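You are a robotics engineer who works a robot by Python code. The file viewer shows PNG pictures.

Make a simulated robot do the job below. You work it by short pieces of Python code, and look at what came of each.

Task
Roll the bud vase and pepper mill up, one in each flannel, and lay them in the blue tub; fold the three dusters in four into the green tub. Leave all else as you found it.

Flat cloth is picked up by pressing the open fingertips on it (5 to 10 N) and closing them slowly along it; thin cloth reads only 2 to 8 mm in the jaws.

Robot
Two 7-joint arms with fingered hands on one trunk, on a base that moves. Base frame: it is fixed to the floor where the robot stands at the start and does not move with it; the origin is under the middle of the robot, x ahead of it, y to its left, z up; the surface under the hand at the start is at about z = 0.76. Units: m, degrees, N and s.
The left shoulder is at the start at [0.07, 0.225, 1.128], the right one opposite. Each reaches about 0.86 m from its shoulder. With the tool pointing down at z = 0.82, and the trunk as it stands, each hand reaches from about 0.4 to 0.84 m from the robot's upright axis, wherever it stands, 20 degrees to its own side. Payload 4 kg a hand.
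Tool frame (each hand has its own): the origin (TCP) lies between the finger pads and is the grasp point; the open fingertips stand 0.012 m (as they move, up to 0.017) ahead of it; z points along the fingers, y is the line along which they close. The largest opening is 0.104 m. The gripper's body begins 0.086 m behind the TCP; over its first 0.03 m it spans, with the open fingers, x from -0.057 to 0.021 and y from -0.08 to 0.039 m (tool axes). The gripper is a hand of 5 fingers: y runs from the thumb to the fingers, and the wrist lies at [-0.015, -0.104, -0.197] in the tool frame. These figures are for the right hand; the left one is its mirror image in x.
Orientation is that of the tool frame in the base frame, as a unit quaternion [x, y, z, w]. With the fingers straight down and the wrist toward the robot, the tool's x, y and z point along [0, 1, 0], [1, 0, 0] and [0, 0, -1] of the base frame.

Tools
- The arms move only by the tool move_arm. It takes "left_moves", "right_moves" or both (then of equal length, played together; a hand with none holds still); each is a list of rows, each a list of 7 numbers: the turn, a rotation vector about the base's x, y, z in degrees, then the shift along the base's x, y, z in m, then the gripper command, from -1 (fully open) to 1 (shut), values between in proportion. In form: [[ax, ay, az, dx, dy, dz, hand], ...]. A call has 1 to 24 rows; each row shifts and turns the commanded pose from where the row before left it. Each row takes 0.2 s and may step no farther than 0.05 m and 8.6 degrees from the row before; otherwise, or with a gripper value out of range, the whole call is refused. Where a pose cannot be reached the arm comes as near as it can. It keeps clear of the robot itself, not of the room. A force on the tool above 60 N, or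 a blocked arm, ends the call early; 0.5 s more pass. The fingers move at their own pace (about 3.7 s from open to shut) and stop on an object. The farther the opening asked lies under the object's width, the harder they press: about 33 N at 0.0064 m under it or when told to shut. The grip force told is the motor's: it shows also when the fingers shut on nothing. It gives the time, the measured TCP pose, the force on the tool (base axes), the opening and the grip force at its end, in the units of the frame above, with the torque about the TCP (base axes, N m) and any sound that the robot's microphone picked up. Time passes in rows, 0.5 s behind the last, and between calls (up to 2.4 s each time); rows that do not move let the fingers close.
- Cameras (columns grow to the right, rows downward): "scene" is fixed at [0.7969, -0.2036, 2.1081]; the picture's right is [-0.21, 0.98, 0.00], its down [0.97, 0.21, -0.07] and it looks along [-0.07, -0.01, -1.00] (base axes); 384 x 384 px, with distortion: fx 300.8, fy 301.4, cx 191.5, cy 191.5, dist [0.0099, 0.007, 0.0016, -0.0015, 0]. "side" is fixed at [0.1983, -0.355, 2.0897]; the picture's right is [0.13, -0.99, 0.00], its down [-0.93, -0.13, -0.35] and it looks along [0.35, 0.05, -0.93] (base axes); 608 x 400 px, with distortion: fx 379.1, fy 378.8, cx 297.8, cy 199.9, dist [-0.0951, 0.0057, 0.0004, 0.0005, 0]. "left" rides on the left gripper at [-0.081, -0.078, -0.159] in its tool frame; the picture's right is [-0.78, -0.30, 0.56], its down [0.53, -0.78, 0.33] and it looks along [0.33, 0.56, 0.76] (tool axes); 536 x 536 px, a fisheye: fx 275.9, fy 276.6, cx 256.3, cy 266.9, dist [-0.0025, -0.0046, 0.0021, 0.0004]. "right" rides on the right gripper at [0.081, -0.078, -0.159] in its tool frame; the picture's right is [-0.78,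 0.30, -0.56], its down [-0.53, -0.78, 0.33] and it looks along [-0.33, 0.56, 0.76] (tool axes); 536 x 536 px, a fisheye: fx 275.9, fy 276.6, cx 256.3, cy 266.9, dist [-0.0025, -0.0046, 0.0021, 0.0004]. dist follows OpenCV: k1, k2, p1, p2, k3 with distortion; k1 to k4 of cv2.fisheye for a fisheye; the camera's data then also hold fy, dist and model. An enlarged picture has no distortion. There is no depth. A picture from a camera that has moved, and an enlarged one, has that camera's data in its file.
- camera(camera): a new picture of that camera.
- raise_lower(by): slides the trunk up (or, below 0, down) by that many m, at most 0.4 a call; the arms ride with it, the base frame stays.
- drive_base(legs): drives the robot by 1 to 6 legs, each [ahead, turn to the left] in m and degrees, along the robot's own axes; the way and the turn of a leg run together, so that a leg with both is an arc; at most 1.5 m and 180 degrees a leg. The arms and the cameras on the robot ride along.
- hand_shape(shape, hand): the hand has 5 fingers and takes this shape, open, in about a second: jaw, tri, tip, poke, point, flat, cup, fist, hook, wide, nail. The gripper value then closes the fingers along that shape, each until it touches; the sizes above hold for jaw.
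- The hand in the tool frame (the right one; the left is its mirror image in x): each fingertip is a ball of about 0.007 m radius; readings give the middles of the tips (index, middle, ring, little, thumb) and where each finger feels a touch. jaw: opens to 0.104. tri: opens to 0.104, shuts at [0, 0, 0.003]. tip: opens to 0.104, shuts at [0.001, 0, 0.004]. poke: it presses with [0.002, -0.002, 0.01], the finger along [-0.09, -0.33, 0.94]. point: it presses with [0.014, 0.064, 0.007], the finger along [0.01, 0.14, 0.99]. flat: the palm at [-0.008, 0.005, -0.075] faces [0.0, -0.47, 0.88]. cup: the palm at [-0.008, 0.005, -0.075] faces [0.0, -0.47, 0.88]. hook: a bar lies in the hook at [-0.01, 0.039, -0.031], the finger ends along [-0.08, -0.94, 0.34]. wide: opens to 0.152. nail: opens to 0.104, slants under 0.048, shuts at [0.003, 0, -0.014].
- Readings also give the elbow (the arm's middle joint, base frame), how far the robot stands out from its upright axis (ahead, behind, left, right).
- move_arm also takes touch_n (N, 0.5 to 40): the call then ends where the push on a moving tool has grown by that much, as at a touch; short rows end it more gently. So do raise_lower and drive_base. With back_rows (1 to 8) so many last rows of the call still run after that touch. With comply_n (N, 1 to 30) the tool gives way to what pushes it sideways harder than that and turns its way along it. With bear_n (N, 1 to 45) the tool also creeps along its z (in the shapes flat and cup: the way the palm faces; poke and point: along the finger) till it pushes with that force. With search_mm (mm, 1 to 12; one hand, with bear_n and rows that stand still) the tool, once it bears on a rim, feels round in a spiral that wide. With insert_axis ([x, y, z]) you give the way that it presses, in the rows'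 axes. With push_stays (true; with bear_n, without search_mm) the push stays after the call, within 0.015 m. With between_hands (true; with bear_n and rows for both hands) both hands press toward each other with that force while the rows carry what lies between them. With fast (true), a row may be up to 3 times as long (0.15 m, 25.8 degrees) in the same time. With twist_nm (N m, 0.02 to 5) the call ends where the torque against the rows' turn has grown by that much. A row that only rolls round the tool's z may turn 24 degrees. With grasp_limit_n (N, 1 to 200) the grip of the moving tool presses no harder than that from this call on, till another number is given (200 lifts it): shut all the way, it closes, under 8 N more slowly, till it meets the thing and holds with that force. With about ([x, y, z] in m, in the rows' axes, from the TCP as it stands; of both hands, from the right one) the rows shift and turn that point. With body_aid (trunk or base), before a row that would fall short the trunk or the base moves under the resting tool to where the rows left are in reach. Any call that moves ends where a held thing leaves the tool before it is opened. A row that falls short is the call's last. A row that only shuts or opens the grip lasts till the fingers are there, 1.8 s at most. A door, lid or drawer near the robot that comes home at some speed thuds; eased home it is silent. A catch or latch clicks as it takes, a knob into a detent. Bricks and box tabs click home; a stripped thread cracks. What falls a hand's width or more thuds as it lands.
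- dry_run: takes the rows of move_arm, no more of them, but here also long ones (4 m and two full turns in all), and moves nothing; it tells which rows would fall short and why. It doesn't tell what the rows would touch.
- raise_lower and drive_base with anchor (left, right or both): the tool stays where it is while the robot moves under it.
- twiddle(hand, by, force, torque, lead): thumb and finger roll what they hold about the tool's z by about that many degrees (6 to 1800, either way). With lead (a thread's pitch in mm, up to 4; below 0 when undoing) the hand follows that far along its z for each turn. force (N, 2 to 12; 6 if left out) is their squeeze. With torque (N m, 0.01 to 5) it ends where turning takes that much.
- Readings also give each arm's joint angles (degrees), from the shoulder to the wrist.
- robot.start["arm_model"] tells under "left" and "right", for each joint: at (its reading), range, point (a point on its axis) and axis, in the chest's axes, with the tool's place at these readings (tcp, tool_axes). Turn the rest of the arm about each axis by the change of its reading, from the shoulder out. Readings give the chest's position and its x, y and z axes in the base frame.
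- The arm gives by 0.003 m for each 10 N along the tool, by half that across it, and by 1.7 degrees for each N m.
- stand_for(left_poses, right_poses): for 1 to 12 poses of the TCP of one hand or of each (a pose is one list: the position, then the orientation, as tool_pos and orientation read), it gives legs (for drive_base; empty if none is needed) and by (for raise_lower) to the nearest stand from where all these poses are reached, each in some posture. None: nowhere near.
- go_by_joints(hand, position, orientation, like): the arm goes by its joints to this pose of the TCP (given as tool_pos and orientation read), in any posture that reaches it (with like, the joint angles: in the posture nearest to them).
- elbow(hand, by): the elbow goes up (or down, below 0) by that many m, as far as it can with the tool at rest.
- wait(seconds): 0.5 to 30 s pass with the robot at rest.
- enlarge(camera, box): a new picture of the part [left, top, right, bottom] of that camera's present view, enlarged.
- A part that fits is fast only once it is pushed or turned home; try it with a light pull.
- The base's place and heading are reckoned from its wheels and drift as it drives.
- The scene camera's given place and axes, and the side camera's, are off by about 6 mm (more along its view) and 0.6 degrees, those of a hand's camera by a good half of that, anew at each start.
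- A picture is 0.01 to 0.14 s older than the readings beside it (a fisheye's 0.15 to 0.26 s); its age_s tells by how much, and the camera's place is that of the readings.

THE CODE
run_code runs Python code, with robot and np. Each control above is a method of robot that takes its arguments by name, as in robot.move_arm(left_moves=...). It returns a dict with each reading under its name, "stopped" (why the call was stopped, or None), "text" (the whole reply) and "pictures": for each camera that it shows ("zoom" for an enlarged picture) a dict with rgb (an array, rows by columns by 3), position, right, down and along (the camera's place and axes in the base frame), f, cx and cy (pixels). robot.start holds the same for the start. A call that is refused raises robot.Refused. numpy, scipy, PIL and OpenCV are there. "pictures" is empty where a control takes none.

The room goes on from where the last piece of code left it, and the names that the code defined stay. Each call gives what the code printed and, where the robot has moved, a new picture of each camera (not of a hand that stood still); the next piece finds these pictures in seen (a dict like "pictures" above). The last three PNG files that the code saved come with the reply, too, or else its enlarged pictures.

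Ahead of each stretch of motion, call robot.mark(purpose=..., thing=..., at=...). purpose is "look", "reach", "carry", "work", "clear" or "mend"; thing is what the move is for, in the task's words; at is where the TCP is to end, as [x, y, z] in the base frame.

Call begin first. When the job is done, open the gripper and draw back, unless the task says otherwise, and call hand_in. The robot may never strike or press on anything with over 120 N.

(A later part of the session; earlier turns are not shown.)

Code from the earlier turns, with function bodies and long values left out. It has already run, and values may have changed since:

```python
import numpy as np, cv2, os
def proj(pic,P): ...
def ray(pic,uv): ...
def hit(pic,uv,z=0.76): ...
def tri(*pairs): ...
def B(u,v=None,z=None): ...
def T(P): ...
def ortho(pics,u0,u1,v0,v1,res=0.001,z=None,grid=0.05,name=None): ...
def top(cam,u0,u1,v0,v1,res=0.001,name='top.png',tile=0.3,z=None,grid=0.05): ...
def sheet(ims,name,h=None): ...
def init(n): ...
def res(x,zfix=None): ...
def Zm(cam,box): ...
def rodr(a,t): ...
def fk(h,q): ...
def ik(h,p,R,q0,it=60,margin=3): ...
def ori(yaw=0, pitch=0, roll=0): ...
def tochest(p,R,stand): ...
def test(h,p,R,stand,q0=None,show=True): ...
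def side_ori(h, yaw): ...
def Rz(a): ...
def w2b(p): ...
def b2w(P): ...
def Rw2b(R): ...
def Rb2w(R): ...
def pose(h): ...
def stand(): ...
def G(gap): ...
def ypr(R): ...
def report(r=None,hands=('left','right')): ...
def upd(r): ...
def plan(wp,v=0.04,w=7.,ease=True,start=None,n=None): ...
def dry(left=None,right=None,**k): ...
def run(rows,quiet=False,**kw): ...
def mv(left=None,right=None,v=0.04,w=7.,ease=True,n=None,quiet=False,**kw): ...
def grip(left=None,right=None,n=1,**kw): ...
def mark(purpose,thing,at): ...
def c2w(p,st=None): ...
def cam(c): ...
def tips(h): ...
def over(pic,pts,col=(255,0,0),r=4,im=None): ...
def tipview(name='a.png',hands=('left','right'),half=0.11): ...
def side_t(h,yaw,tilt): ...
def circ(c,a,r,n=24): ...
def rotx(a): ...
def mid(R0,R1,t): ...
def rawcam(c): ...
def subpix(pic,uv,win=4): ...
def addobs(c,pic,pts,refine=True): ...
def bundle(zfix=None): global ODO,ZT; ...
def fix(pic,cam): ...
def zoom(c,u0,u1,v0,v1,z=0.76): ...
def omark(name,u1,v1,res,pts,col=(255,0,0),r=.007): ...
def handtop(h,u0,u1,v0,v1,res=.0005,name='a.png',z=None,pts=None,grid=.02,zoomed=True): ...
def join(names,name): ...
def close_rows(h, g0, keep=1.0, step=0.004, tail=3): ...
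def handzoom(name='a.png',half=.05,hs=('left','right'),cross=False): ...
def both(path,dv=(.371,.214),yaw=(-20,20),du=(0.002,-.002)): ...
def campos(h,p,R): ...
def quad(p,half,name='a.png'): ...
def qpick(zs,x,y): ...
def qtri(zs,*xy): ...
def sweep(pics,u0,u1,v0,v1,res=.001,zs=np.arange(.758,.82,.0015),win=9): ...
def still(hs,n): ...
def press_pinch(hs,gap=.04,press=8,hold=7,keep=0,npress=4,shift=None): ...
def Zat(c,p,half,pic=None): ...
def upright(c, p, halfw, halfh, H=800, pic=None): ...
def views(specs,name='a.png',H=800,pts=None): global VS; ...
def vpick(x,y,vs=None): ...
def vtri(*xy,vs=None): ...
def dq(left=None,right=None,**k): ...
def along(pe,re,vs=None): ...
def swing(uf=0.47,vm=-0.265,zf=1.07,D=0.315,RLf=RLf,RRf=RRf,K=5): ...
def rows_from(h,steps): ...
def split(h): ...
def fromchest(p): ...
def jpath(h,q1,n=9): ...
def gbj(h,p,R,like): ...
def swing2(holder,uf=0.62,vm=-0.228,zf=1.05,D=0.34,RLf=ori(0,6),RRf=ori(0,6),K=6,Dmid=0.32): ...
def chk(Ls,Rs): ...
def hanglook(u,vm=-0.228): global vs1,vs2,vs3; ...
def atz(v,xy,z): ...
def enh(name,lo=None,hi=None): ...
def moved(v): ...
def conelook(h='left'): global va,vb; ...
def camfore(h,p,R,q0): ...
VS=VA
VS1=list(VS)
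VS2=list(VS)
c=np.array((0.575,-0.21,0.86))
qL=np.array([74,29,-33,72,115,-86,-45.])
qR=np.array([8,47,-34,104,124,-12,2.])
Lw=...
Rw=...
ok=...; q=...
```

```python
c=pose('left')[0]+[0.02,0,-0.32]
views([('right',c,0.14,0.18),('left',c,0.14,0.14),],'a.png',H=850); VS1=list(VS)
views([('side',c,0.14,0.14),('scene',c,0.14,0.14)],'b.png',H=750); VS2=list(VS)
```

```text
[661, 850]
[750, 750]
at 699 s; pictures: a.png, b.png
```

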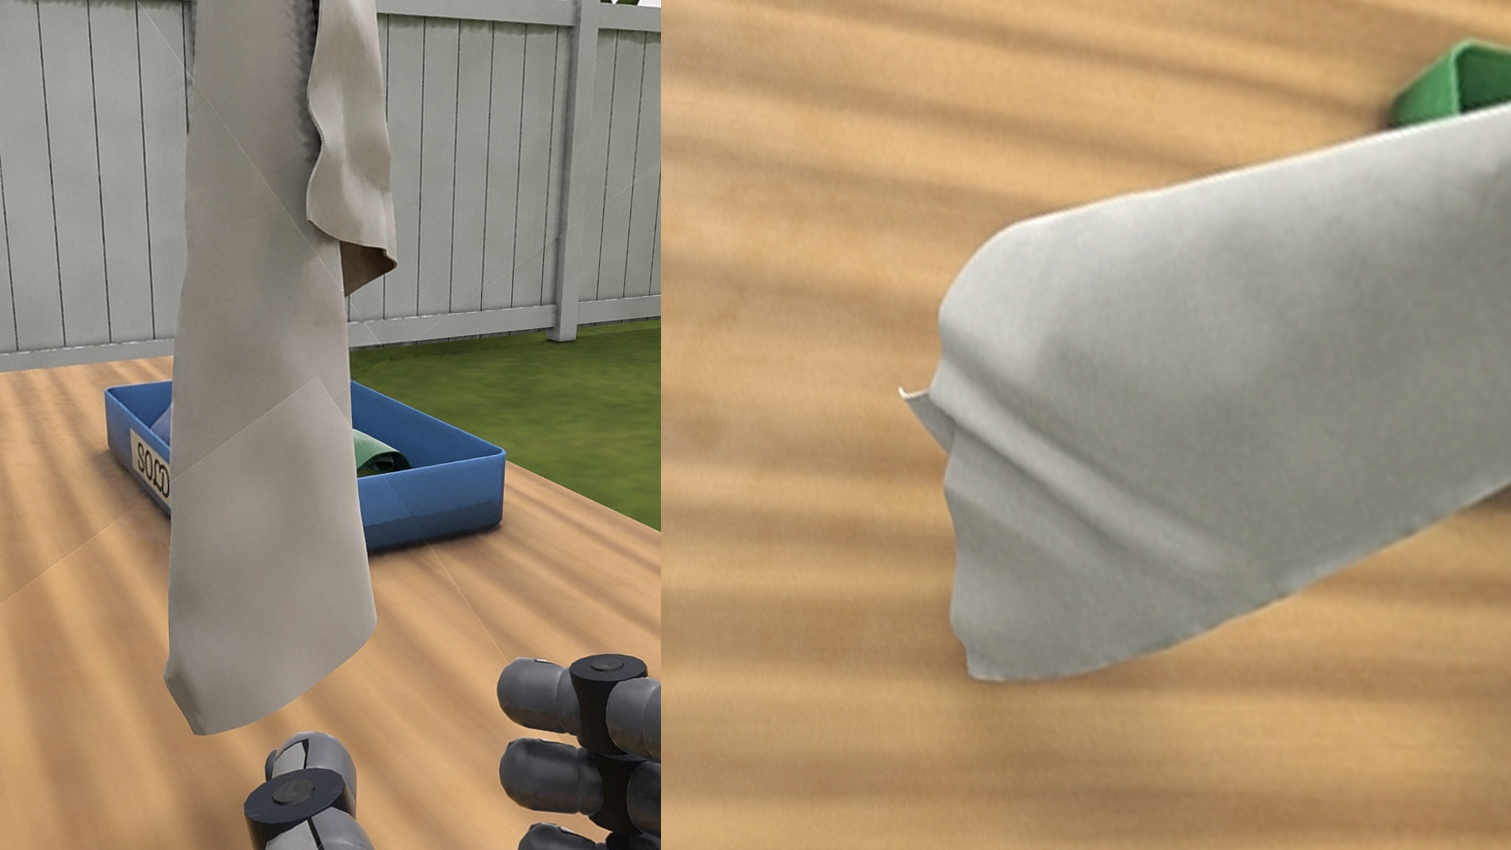

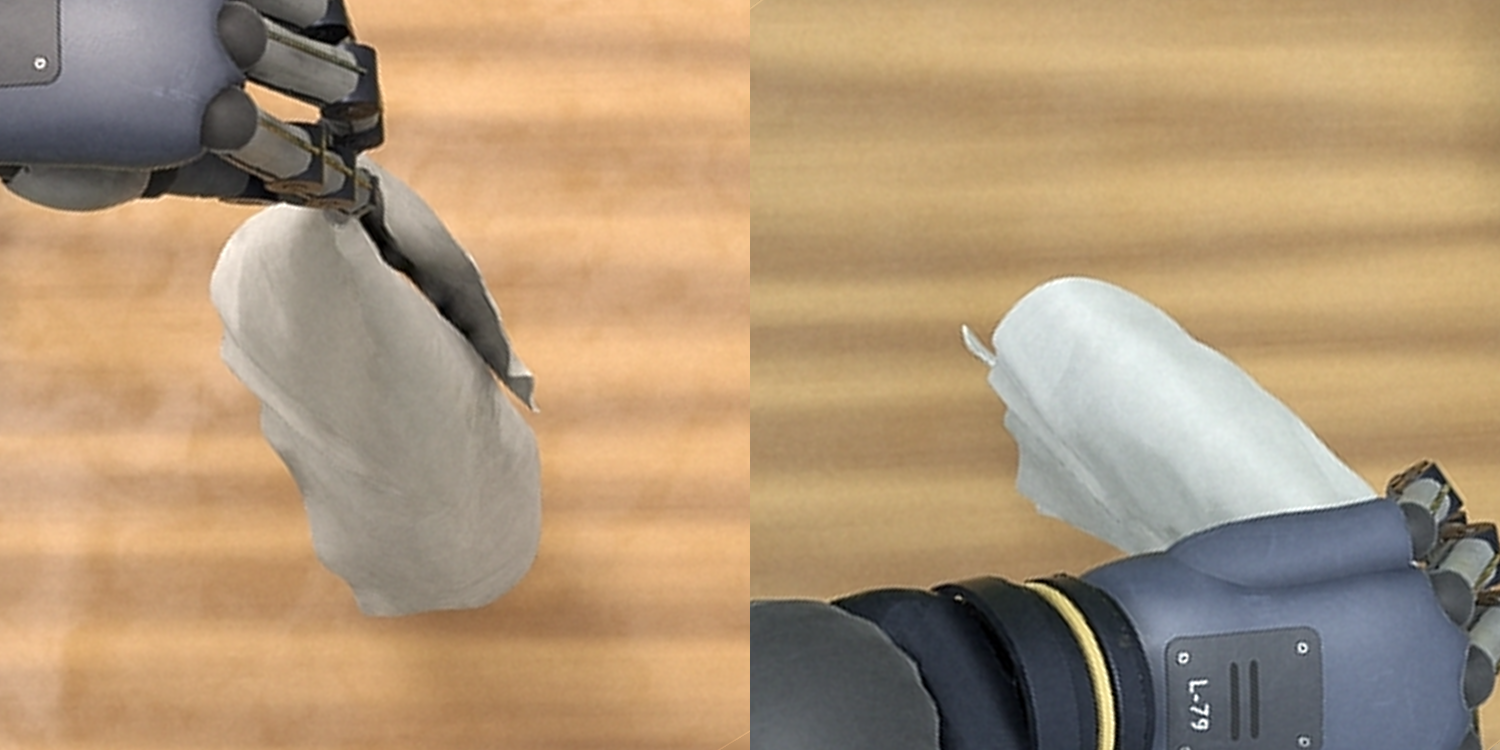

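```python
for o in [(-156,0,72),(-156,-8,72),(-160,0,80),(-150,0,70)]:
    print(o,camfore('left',(0.47,-0.27,1.27),ori(*o),np.array([76,35,-37,100,111,-77,-73.])))
Lw=[(np.array((0.55,-0.215,1.255)),ori(-103,22,24),1),(np.array((0.51,-0.245,1.265)),ori(-125,8,50),1),(np.array((0.47,-0.27,1.27)),ori(-156,-5,73),1)]
q=qL; ok=True
for p,R,_ in Lw:
    d,q,e=camfore('left',p,R,q); print(d,q,e); ok&=d>0.06
if ok and dq(Lw,Rw):
    mark('mend','white duster',Lw[-1][0])
    r=mv(left=Lw,right=Rw,w=5)
```

```text
(-156, 0, 72) (0.065, array([  62.,   25.,  -23.,  101.,  120.,  -85., -110.]), 0.0)
(-156, -8, 72) (0.069, array([  64.,   27.,  -26.,  103.,  119.,  -85., -115.]), 0.0)
(-160, 0, 80) (0.069, array([  57.,   21.,  -17.,  100.,  121.,  -87., -118.]), 0.0)
(-150, 0, 70) (0.067, array([  62.,   28.,  -24.,  106.,  116.,  -81., -104.]), 0.0)
0.08 [ 77.  34. -38.  90. 110. -79. -53.] 0.0
0.071 [ 74.  36. -36. 104. 108. -74. -75.] 0.0
0.068 [  63.   26.  -24.  102.  119.  -85. -114.] 0.0
16 rows: every row is in reach
left p [ 0.4698 -0.2709  1.27  ] ypr [-156.    -5.1   73.2] F [-4.9  1.1 -0.3] gap 0.0000 gf 11.8 q [  62.   25.  -22.  102.  118.  -86. -113.] elb [0.34 0.06 1.1 ]
right p [ 0.5456 -0.4146  0.9304] ypr [29.8  0.  93.2] F [-5.3 -0.1 -1.2] gap 0.0323 gf 0.0 q [ 31.  29. -33.  58. 137. -73. -12.] elb [ 0.26 -0.68  0.99]
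  > left joints allow a turn about the tool's z of: [100.0, -90.0]
  > right joints allow a turn about the tool's z of: [120.0, -40.0]
at 704 s; pictures: scene, right, left, side
```

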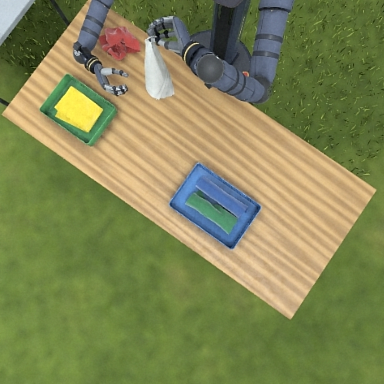

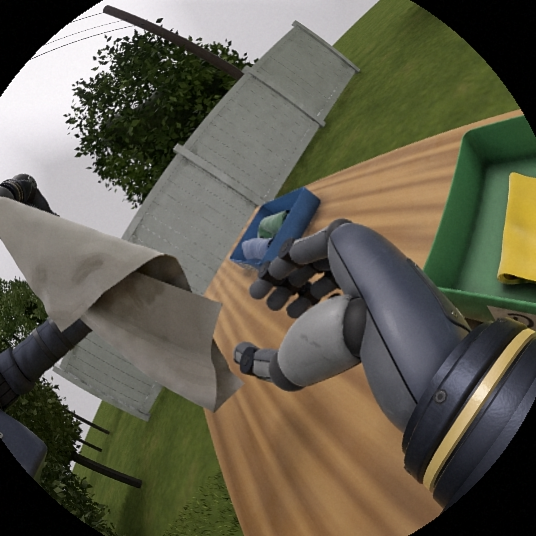

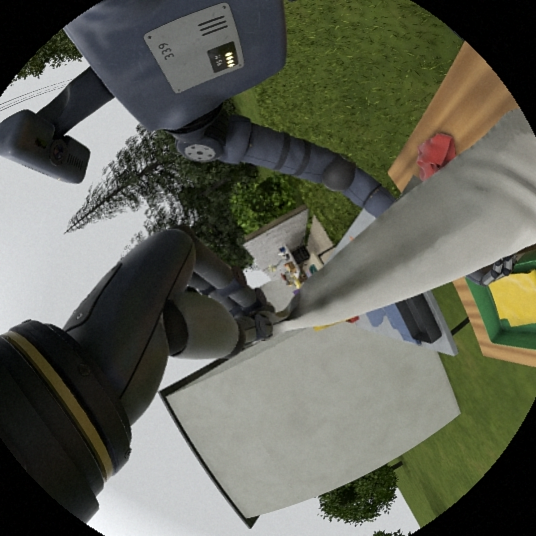

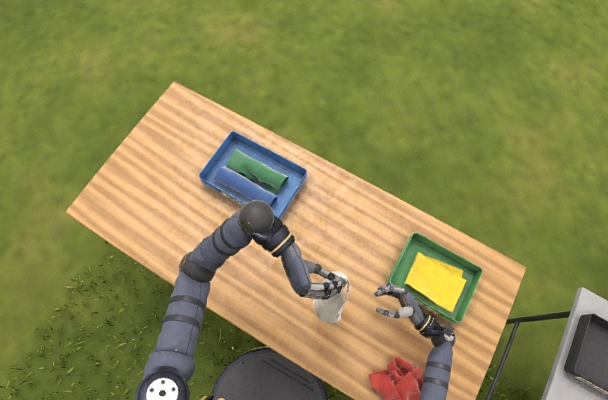

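```python
c=np.array((0.51,-0.27,0.93))
views([('right',c,0.1,0.11),('scene',c,0.1,0.1),],'a.png',H=800); VS1=list(VS)
views([('side',c,0.1,0.1),('left',c,0.1,0.1)],'b.png',H=750); VS2=list(VS)
```

```text
[727, 800]
[750, 750]
at 710 s; pictures: a.png, b.png
```

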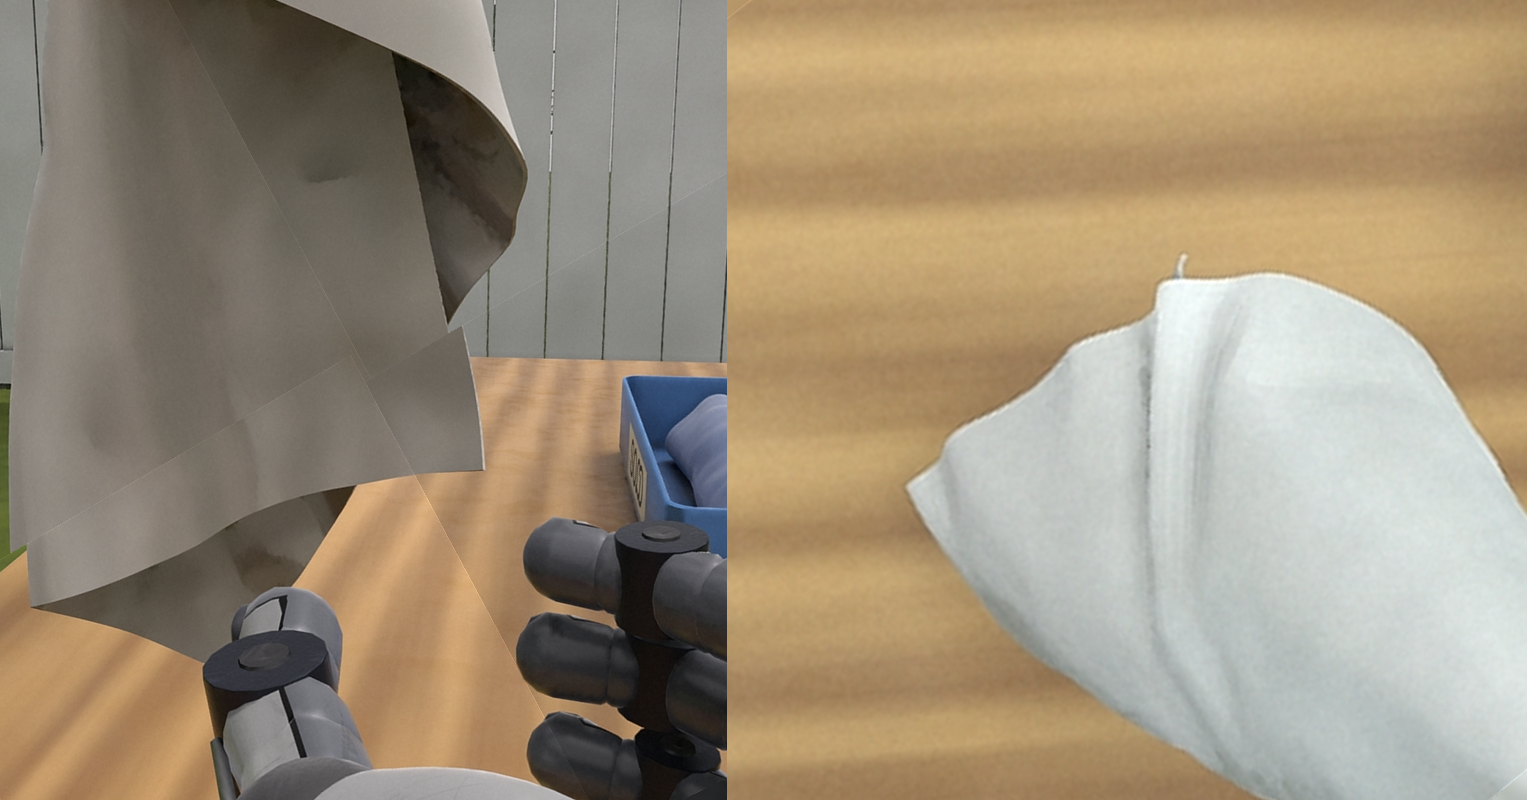

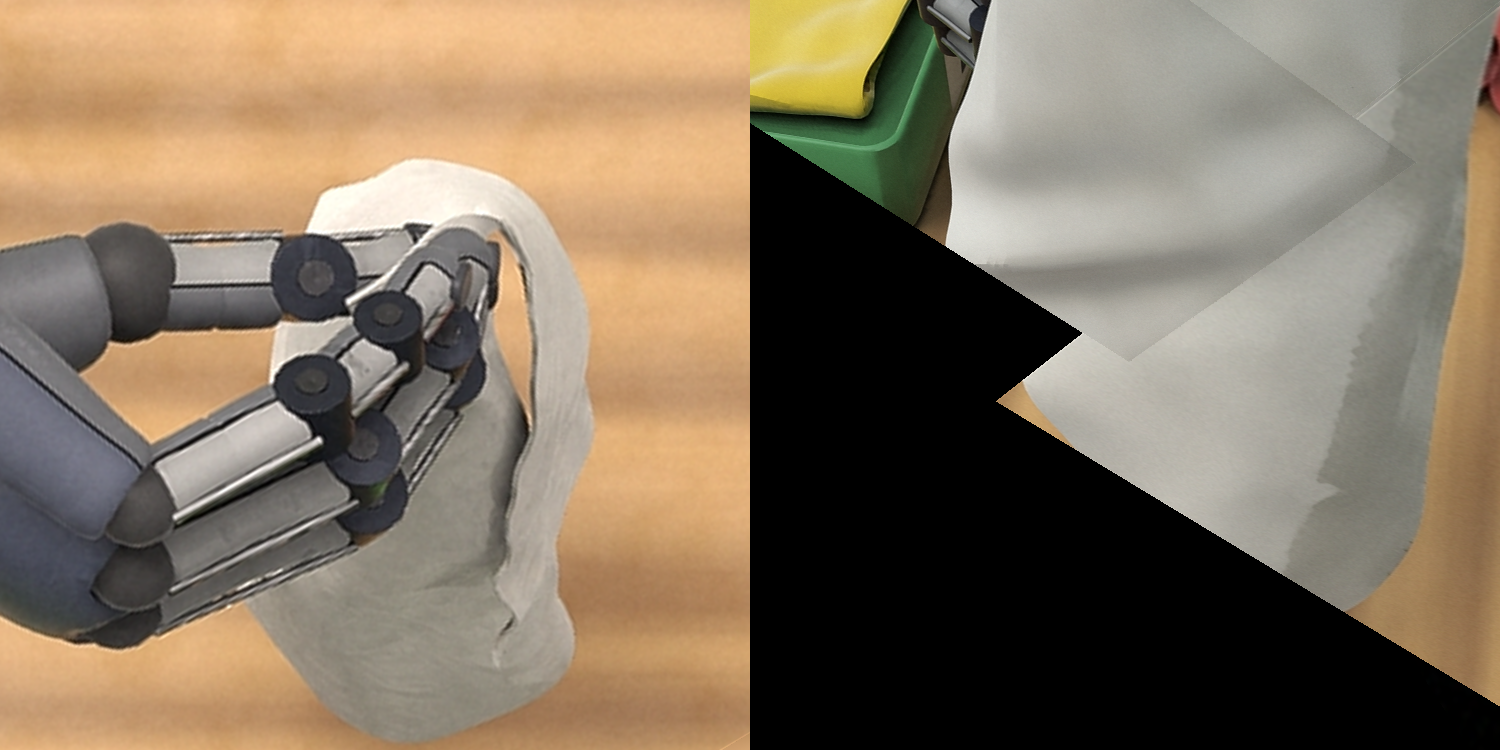

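```python
c=np.array((0.52,-0.255,0.93))
views([('right',c,0.07,0.07),('scene',c,0.07,0.07),],'a.png',H=750); VA=list(VS)
```

```text
[750, 750]
at 712 s; pictures: a.png
```

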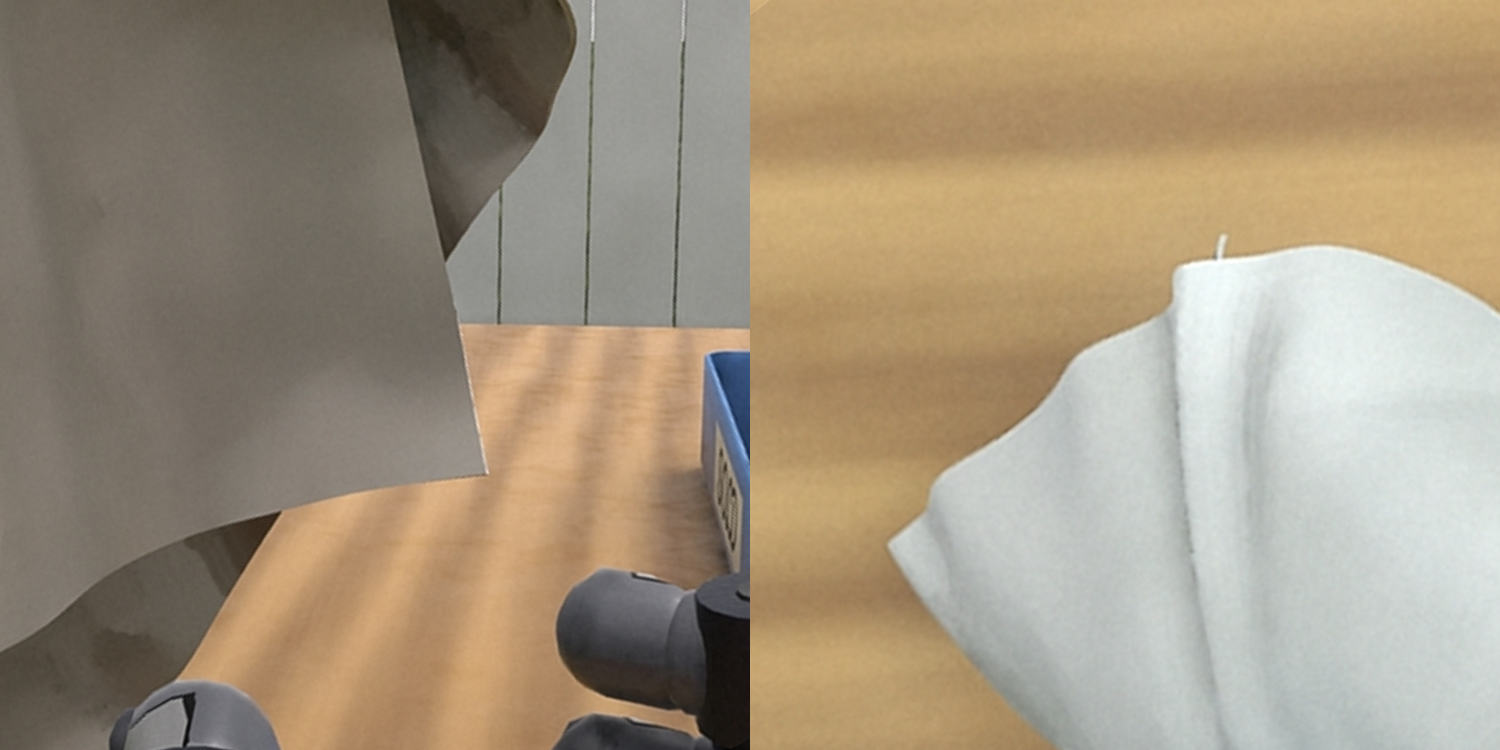

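```python
tip=vtri((488,475),(1225,236),vs=VA)
qL=np.array([62,25,-22,102,118,-86,-113.]); qR=np.array([31,29,-33,58,137,-73,-12.])
Lw=[(np.array((0.455,-0.28,1.27)),ori(-174,-8,78),1)]
print(camfore('left',Lw[0][0],Lw[0][1],qL))
Rg=side_t('right',140,-5)
Rw=[(np.array((0.548,-0.325,0.93)),Rg,G(0.04))]
print(camfore('right',Rw[0][0],Rg,qR))
if camfore('left',Lw[0][0],Lw[0][1],qL)[0]>0.062 and dq(Lw,Rw):
    mark('mend','white duster',(0.505,-0.275,0.93))
    r=mv(left=Lw,right=Rw,w=3,v=0.02)
```

```text
[ 0.5424 -0.2787  0.9177] [0. 0.]
(0.074, array([  64.,   19.,  -24.,   92.,  128.,  -97., -128.]), 0.0)
(0.097, array([  50.,    5.,  -21.,   19.,  111., -100.,  -19.]), 0.0)
5 rows: every row is in reach
left p [ 0.4549 -0.279   1.2699] ypr [-173.9   -7.9   77.9] F [-5.1  1.2 -1.1] gap 0.0000 gf 11.4 q [  64.   19.  -23.   92.  127.  -98. -128.] elb [0.36 0.02 1.1 ]
right p [ 0.5479 -0.3247  0.9297] ypr [50.1  0.1 94.8] F [-3.  -0.9 -1.1] gap 0.0389 gf 0.1 q [ 53.   7. -41.  17. 130. -97. -22.] elb [ 0.36 -0.55  1.04]
  > left joints allow a turn about the tool's z of: [60.0, -160.0]
  > right joints allow a turn about the tool's z of: [80.0, 0.0]
at 715 s; pictures: scene, right, left, side
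```

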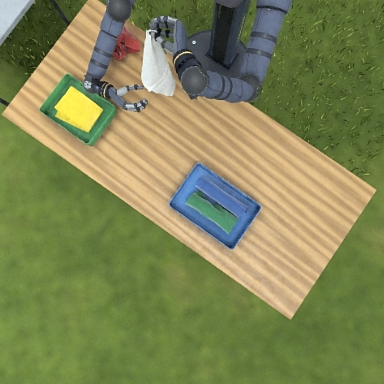

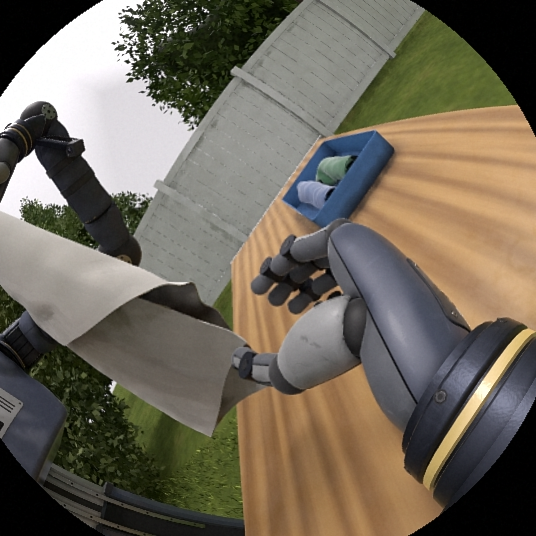

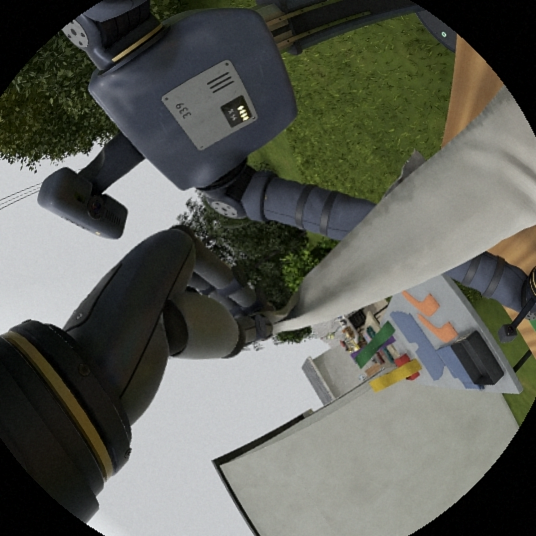

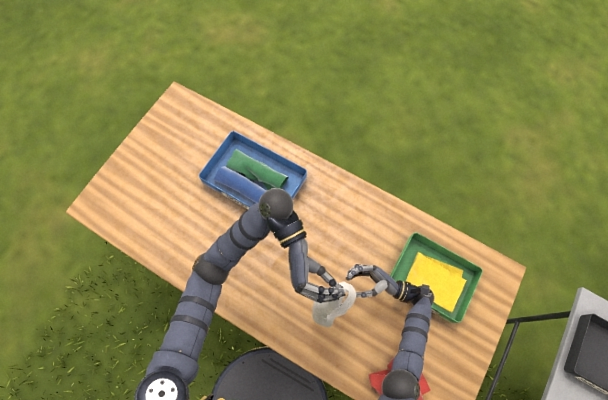

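```python
c=np.array((0.515,-0.275,0.925))
views([('right',c,0.07,0.07),('scene',c,0.07,0.07),],'a.png',H=750); VA=list(VS)
views([('side',c,0.09,0.09)],'b.png',H=600); VB=list(VS)
```

```text
[750, 750]
[600]
at 716 s; pictures: a.png, b.png
```

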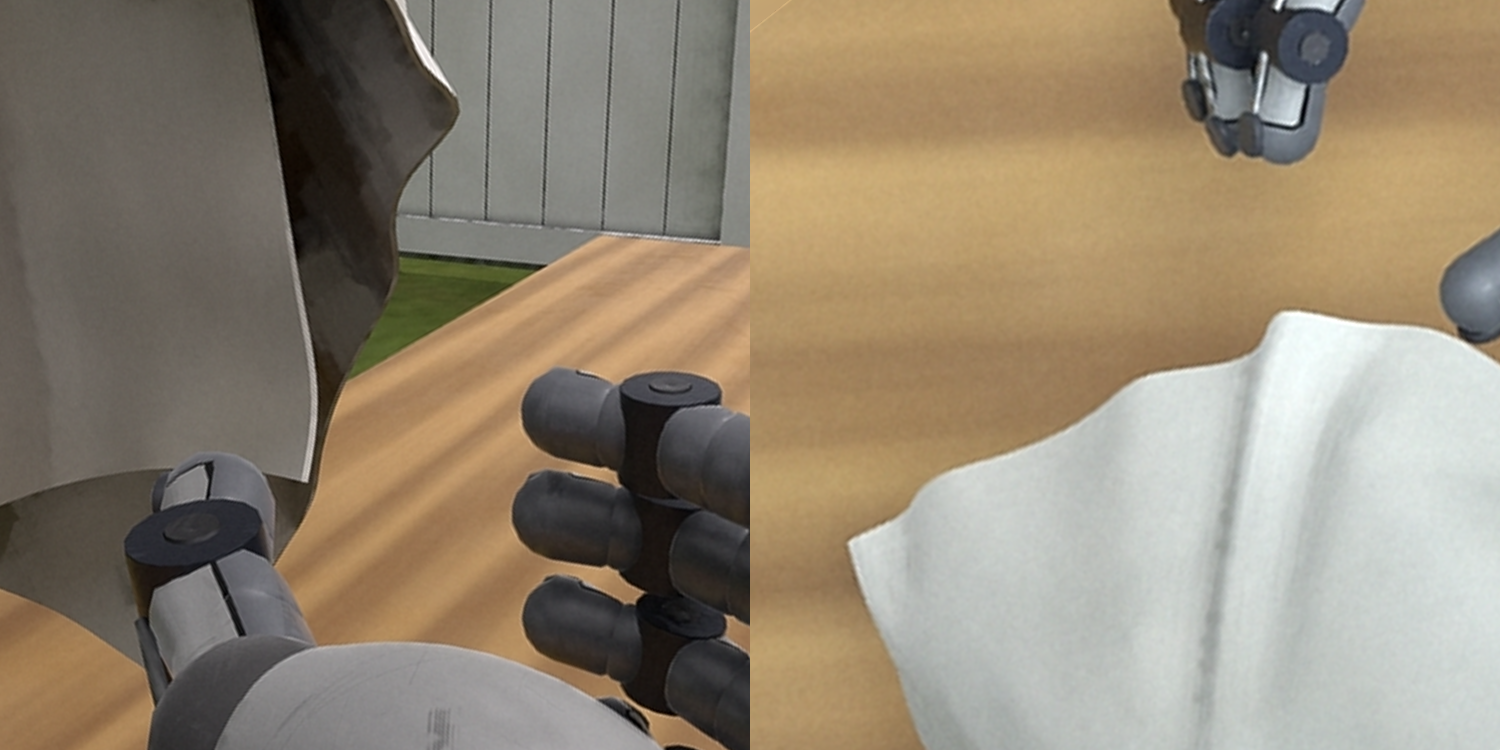

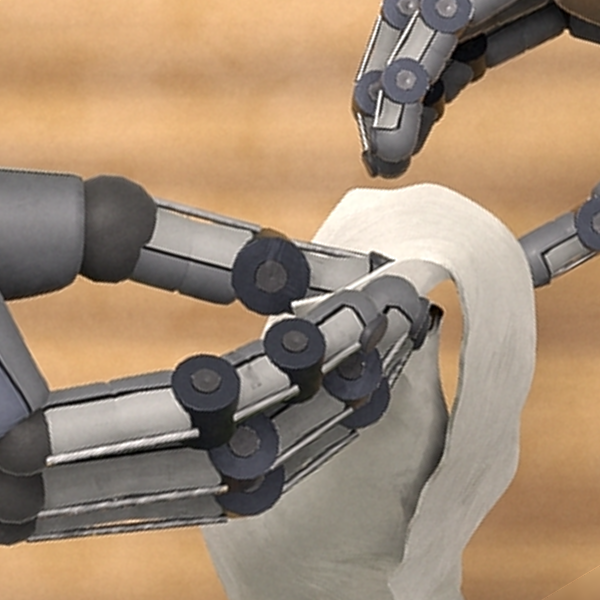

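```python
for z in (0.914,0.9177,0.921): print(z,atz(VA[0],(307,483),z))
for z in (0.9165,0.914): print('edge',atz(VA[0],(160,469),z))
pR,RR=pose('right'); print(pR,RR.round(2))
```

```text
0.914 [ 0.517 -0.304  0.914]
0.9177 [ 0.521 -0.313  0.918]
0.921 [ 0.526 -0.32   0.921]
edge [ 0.494 -0.315  0.916]
edge [ 0.491 -0.31   0.914]
[ 0.5479 -0.3247  0.9297] [[ 0.06  0.64 -0.76]
 [-0.06  0.77  0.64]
 [ 1.    0.    0.08]]
at 716 s; pictures: none, as the robot has not moved
```

```python
Rg=side_t('right',149,-4)
g=np.array((0.502,-0.309,0.934))
Rw=[(g-0.035*Rg[:,2],side_t('right',145,-4),G(0.038)),(g,Rg,G(0.036))]
print(camfore('right',g,Rg,np.array([53,7,-41,17,130,-97,-22.])))
if dq(None,Rw):
    mark('mend','white duster',g)
    r=mv(right=Rw,v=0.012,w=3)
```

```text
(0.1, array([ 44.,   7., -31.,  35., 118., -99., -13.]), 0.0)
2 rows: every row is in reach
right p [ 0.5018 -0.3088  0.9338] ypr [59.  -0.2 94. ] F [-2.9 -1.3 -1. ] gap 0.0361 gf 0.2 q [ 47.  10. -46.  34. 131. -96. -15.] elb [ 0.33 -0.57  1.02]
  > right joints allow a turn about the tool's z of: [100.0, -10.0]
at 717 s; pictures: scene, right, side
```

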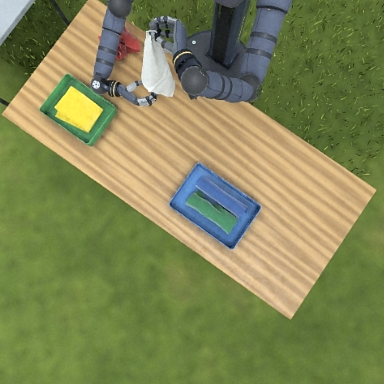

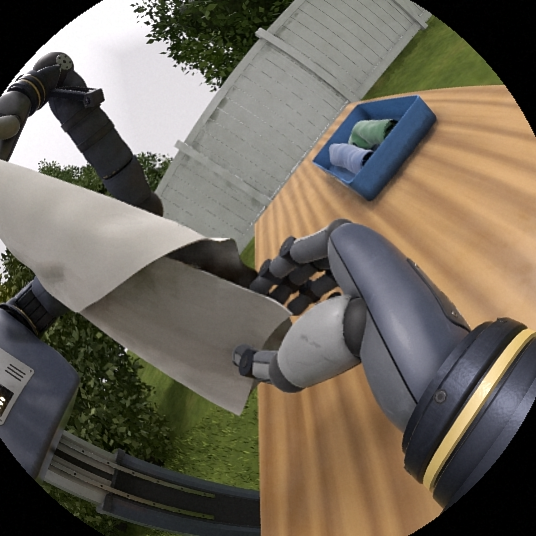

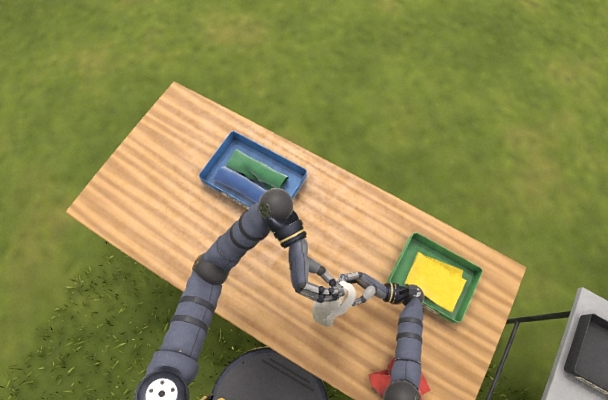

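```python
views([('right',g,0.05,0.05),('scene',g,0.06,0.06)],'a.png',H=750); VA=list(VS)
```

```text
[750, 750]
at 717 s; pictures: a.png
```

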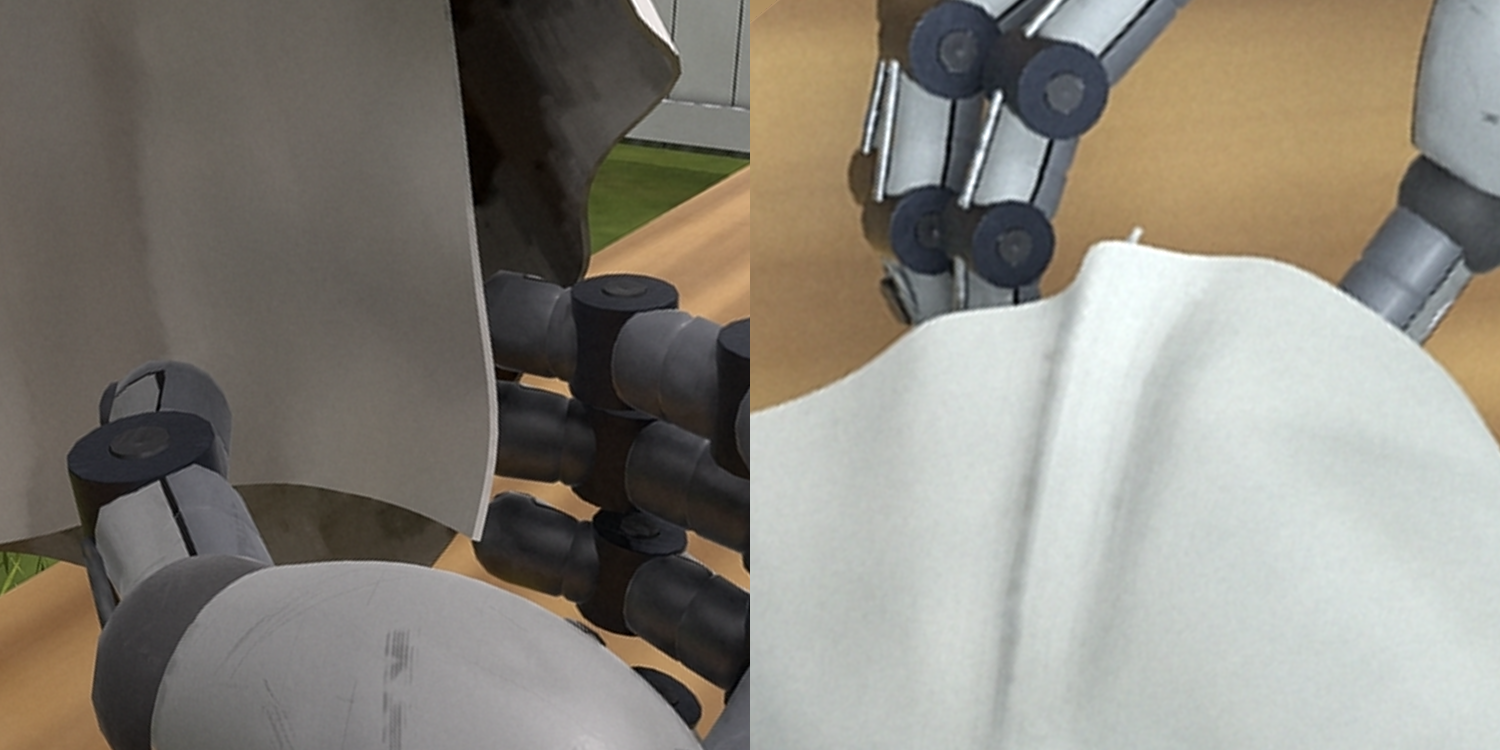

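```python
tip=vtri((478,541),(1139,229),vs=VA); pR,RR=pose('right'); t=RR.T@(tip-pR); print('tip',t)
if -0.024<t[2]<-0.009 and -0.026<t[0]<-0.009:
    r=run({'right':close_rows('right',0.036,keep=0,step=.004)},grasp_limit_n=12)
    views([('right',g,0.05,0.05),('scene',g,0.06,0.06)],'a.png',H=750)
```

```text
[ 0.5223 -0.3169  0.9186] [0.0003 0.0003]
tip [-0.0136  0.0037 -0.0227]
right p [ 0.5019 -0.3088  0.9339] ypr [58.9 -0.1 94. ] F [-2.9 -1.3 -0.9] gap 0.0000 gf 12.0 q [ 47.  10. -46.  34. 131. -96. -15.] elb [ 0.33 -0.57  1.02]
  > right joints allow a turn about the tool's z of: [100.0, -10.0]
[750, 750]
at 722 s; pictures: scene, right, side, a.png
```

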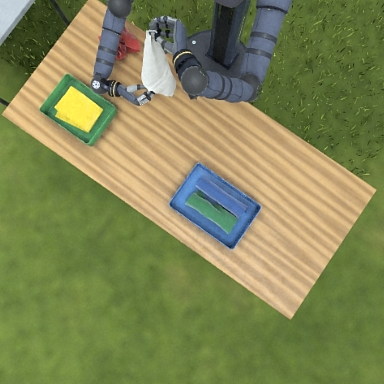

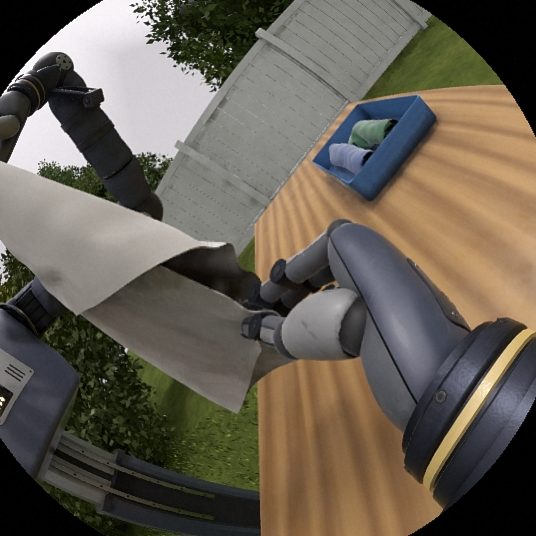

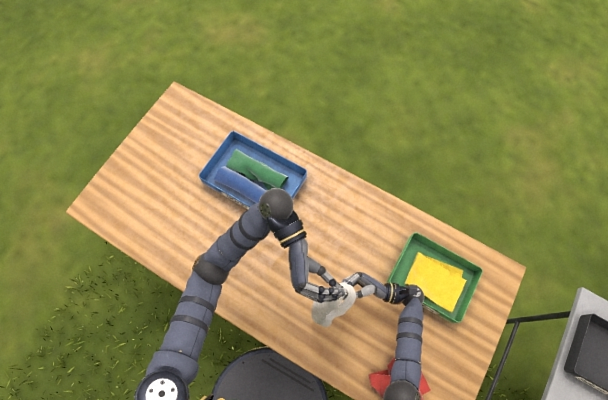

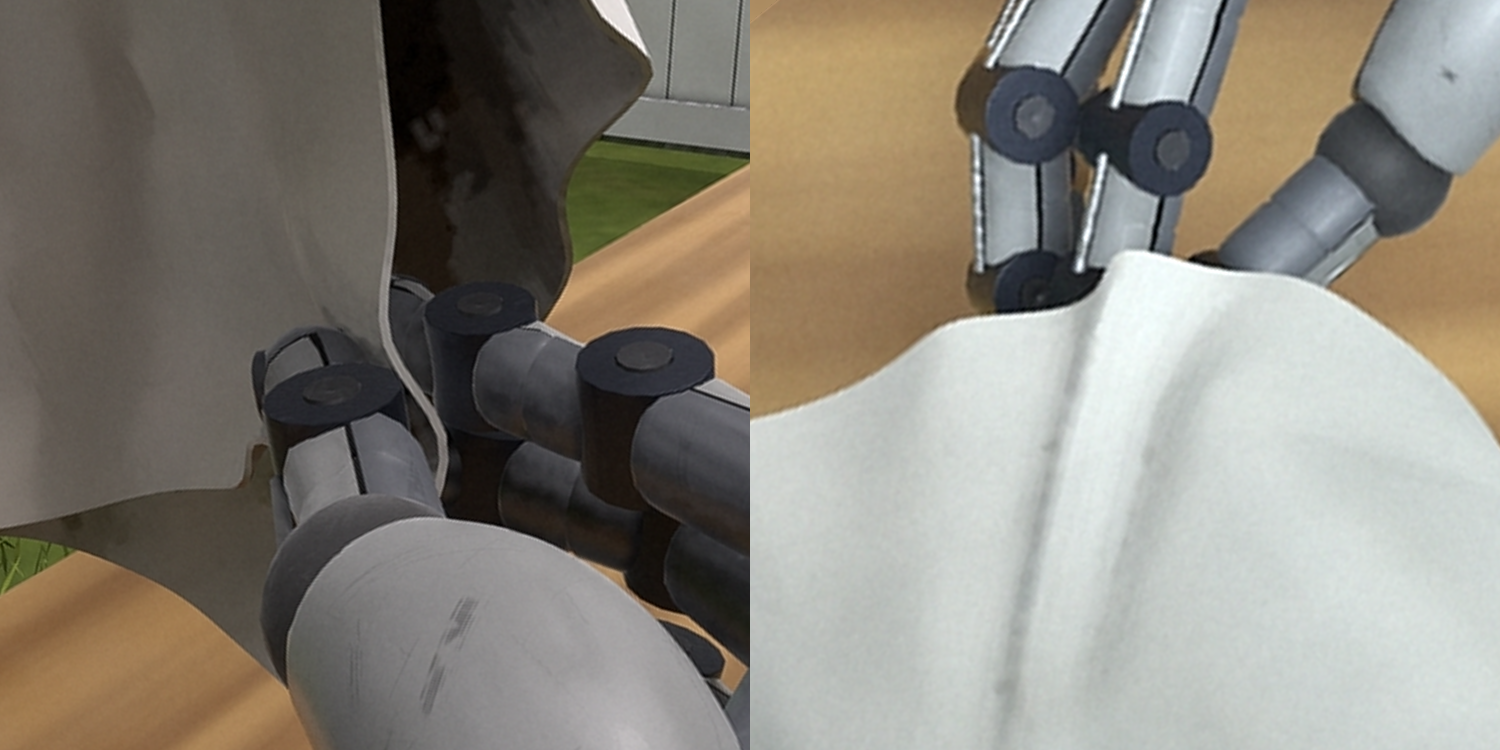

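```python
Lq=[((0.49,-0.255,1.262),(-140,3,60)),((0.54,-0.215,1.25),(-105,20,28)),((0.575,-0.165,1.237),(-72,30,8)),((0.595,-0.115,1.20),(-42,28,0)),((0.607,-0.078,1.135),(-18,18,0)),((0.615,-0.059,1.05),(0,6,0))]
Rq=[((0.52,-0.325,0.942),(35,0,85)),((0.55,-0.34,0.955),(14,0,72)),((0.58,-0.365,0.987),(4,2,54)),((0.597,-0.383,1.022),(0,4,35)),((0.607,-0.393,1.045),(0,5,16)),((0.615,-0.397,1.05),(0,6,0))]
Ls=[(np.array(p),ori(*o),1) for p,o in Lq]; Rs=[(np.array(p),ori(*o),1) for p,o in Rq]
print([np.linalg.norm(a[0]-b[0]).round(3) for a,b in zip(Ls,Rs)])
chk(Ls,Rs)
q=np.array([64,19,-23,92,127,-98,-128.])
for p,R,_ in Ls:
    d,q,e=camfore('left',p,R,q); print(d,q,e)
print(dq(Ls,Rs))
```

```text
[np.float64(0.329), np.float64(0.321), np.float64(0.32), np.float64(0.322), np.float64(0.328), np.float64(0.338)]
[ 0.49 -0.26  1.26] [ 0.52 -0.32  0.94] twist 174 cam 0.50 edge in tools [-0.7  0.   0.7] [1.  0.  0.1] err 0.000 0.000 [ 27.  18. -21.  71. 110. -73.  -0.]
[ 0.54 -0.22  1.25] [ 0.55 -0.34  0.96] twist 117 cam 0.48 edge in tools [-0.3  0.   0.9] [1.  0.1 0.1] err 0.000 0.000 [ 20.  25. -21.  93.  89. -50.  19.]
[ 0.57 -0.16  1.24] [ 0.58 -0.36  0.99] twist 76 cam 0.43 edge in tools [-0.3  0.1  0.9] [1.  0.1 0. ] err 0.000 0.000 [ 28.  34. -29. 104.  61. -49.  47.]
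[ 0.6  -0.12  1.2 ] [ 0.6  -0.38  1.02] twist 44 cam 0.35 edge in tools [-0.6  0.2  0.8] [1. 0. 0.] err 0.000 0.000 [ 44.  38. -40. 109.  47. -64.  62.]
[ 0.61 -0.08  1.14] [ 0.61 -0.39  1.04] twist 18 cam 0.25 edge in tools [-0.9  0.2  0.4] [1. 0. 0.] err 0.000 0.000 [ 66.  39. -61. 108.  45. -76.  67.]
[ 0.62 -0.06  1.05] [ 0.62 -0.4   1.05] twist 0 cam 0.18 edge in tools [-1.  0.  0.] [1. 0. 0.] err 0.000 0.000 [ 83.  35. -81. 105.  46. -82.  71.]
0.061 [ 67.  32. -30. 104. 113. -79. -93.] 0.0
0.08 [ 76.  37. -39.  95. 109. -77. -55.] 0.0
0.101 [ 70.  43. -35.  95. 102. -68. -30.] 0.0
0.106 [ 67.  53. -41. 105.  83. -58.  -0.] 0.0
0.106 [ 71.  56. -54. 110.  59. -64.  31.] 0.0
0.106 [ 74.  51. -67. 105.  50. -73.  50.] 0.0
29 rows: every row is in reach
True
at 722 s; pictures: scene, side
```

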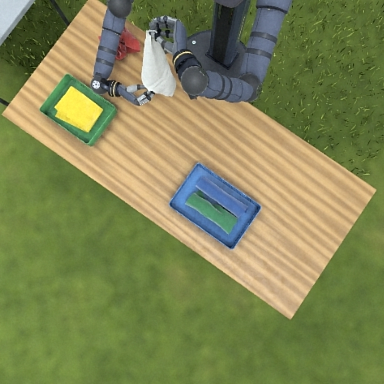

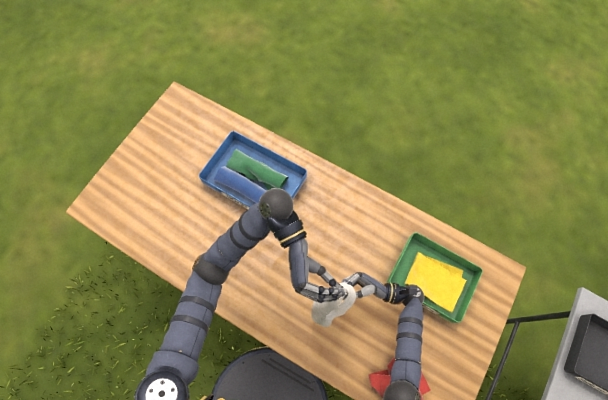

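```python
Ls[0]=(Ls[0][0],ori(-140,0,67),1)
if dq(Ls,Rs):
    mark('work','white duster',Rs[-1][0])
    r=mv(left=Ls,right=Rs,v=0.022,w=6)
```

```text
30 rows: every row is in reach
left p [ 0.6154 -0.0585  1.0502] ypr [-0.2  6.1  0.3] F [-2.5  1.2 -1.6] gap 0.0000 gf 12.4 q [ 61.  46. -49. 105.  44. -81.  42.] elb [0.28 0.15 1.12]
right p [ 0.6145 -0.3968  1.0507] ypr [-0.1  6.1  0.3] F [ 0.8  1.2 -0.4] gap 0.0000 gf 12.0 q [ 75.  33. -70. 105.  41. -87.  66.] elb [ 0.37 -0.69  1.16]
  > left joints allow a turn about the tool's z of: [180.0, -150.0]
  > right joints allow a turn about the tool's z of: [130.0, -200.0]
at 731 s; pictures: scene, right, left, side
```

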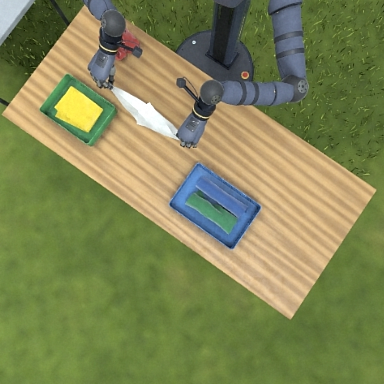

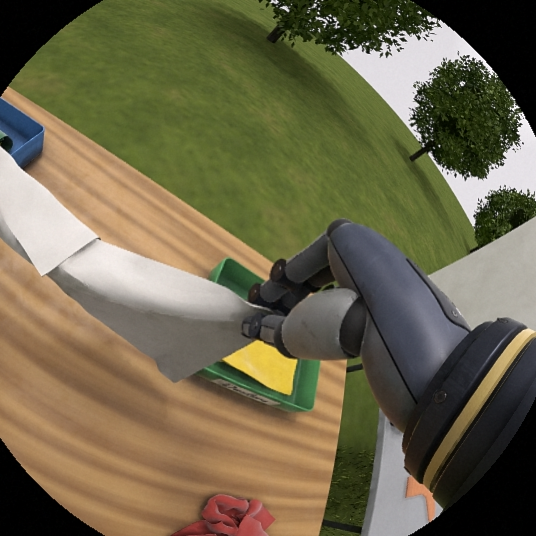

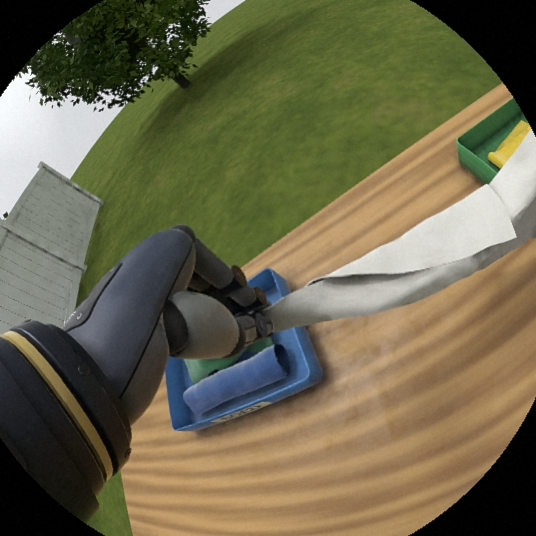

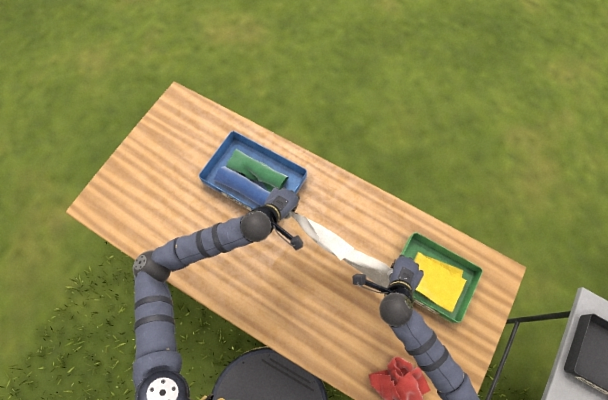

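```python
hanglook(0.615)
```

```text
[1125]
[1125]
[642, 642]
at 731 s; pictures: a.png, b.png, c.png
```

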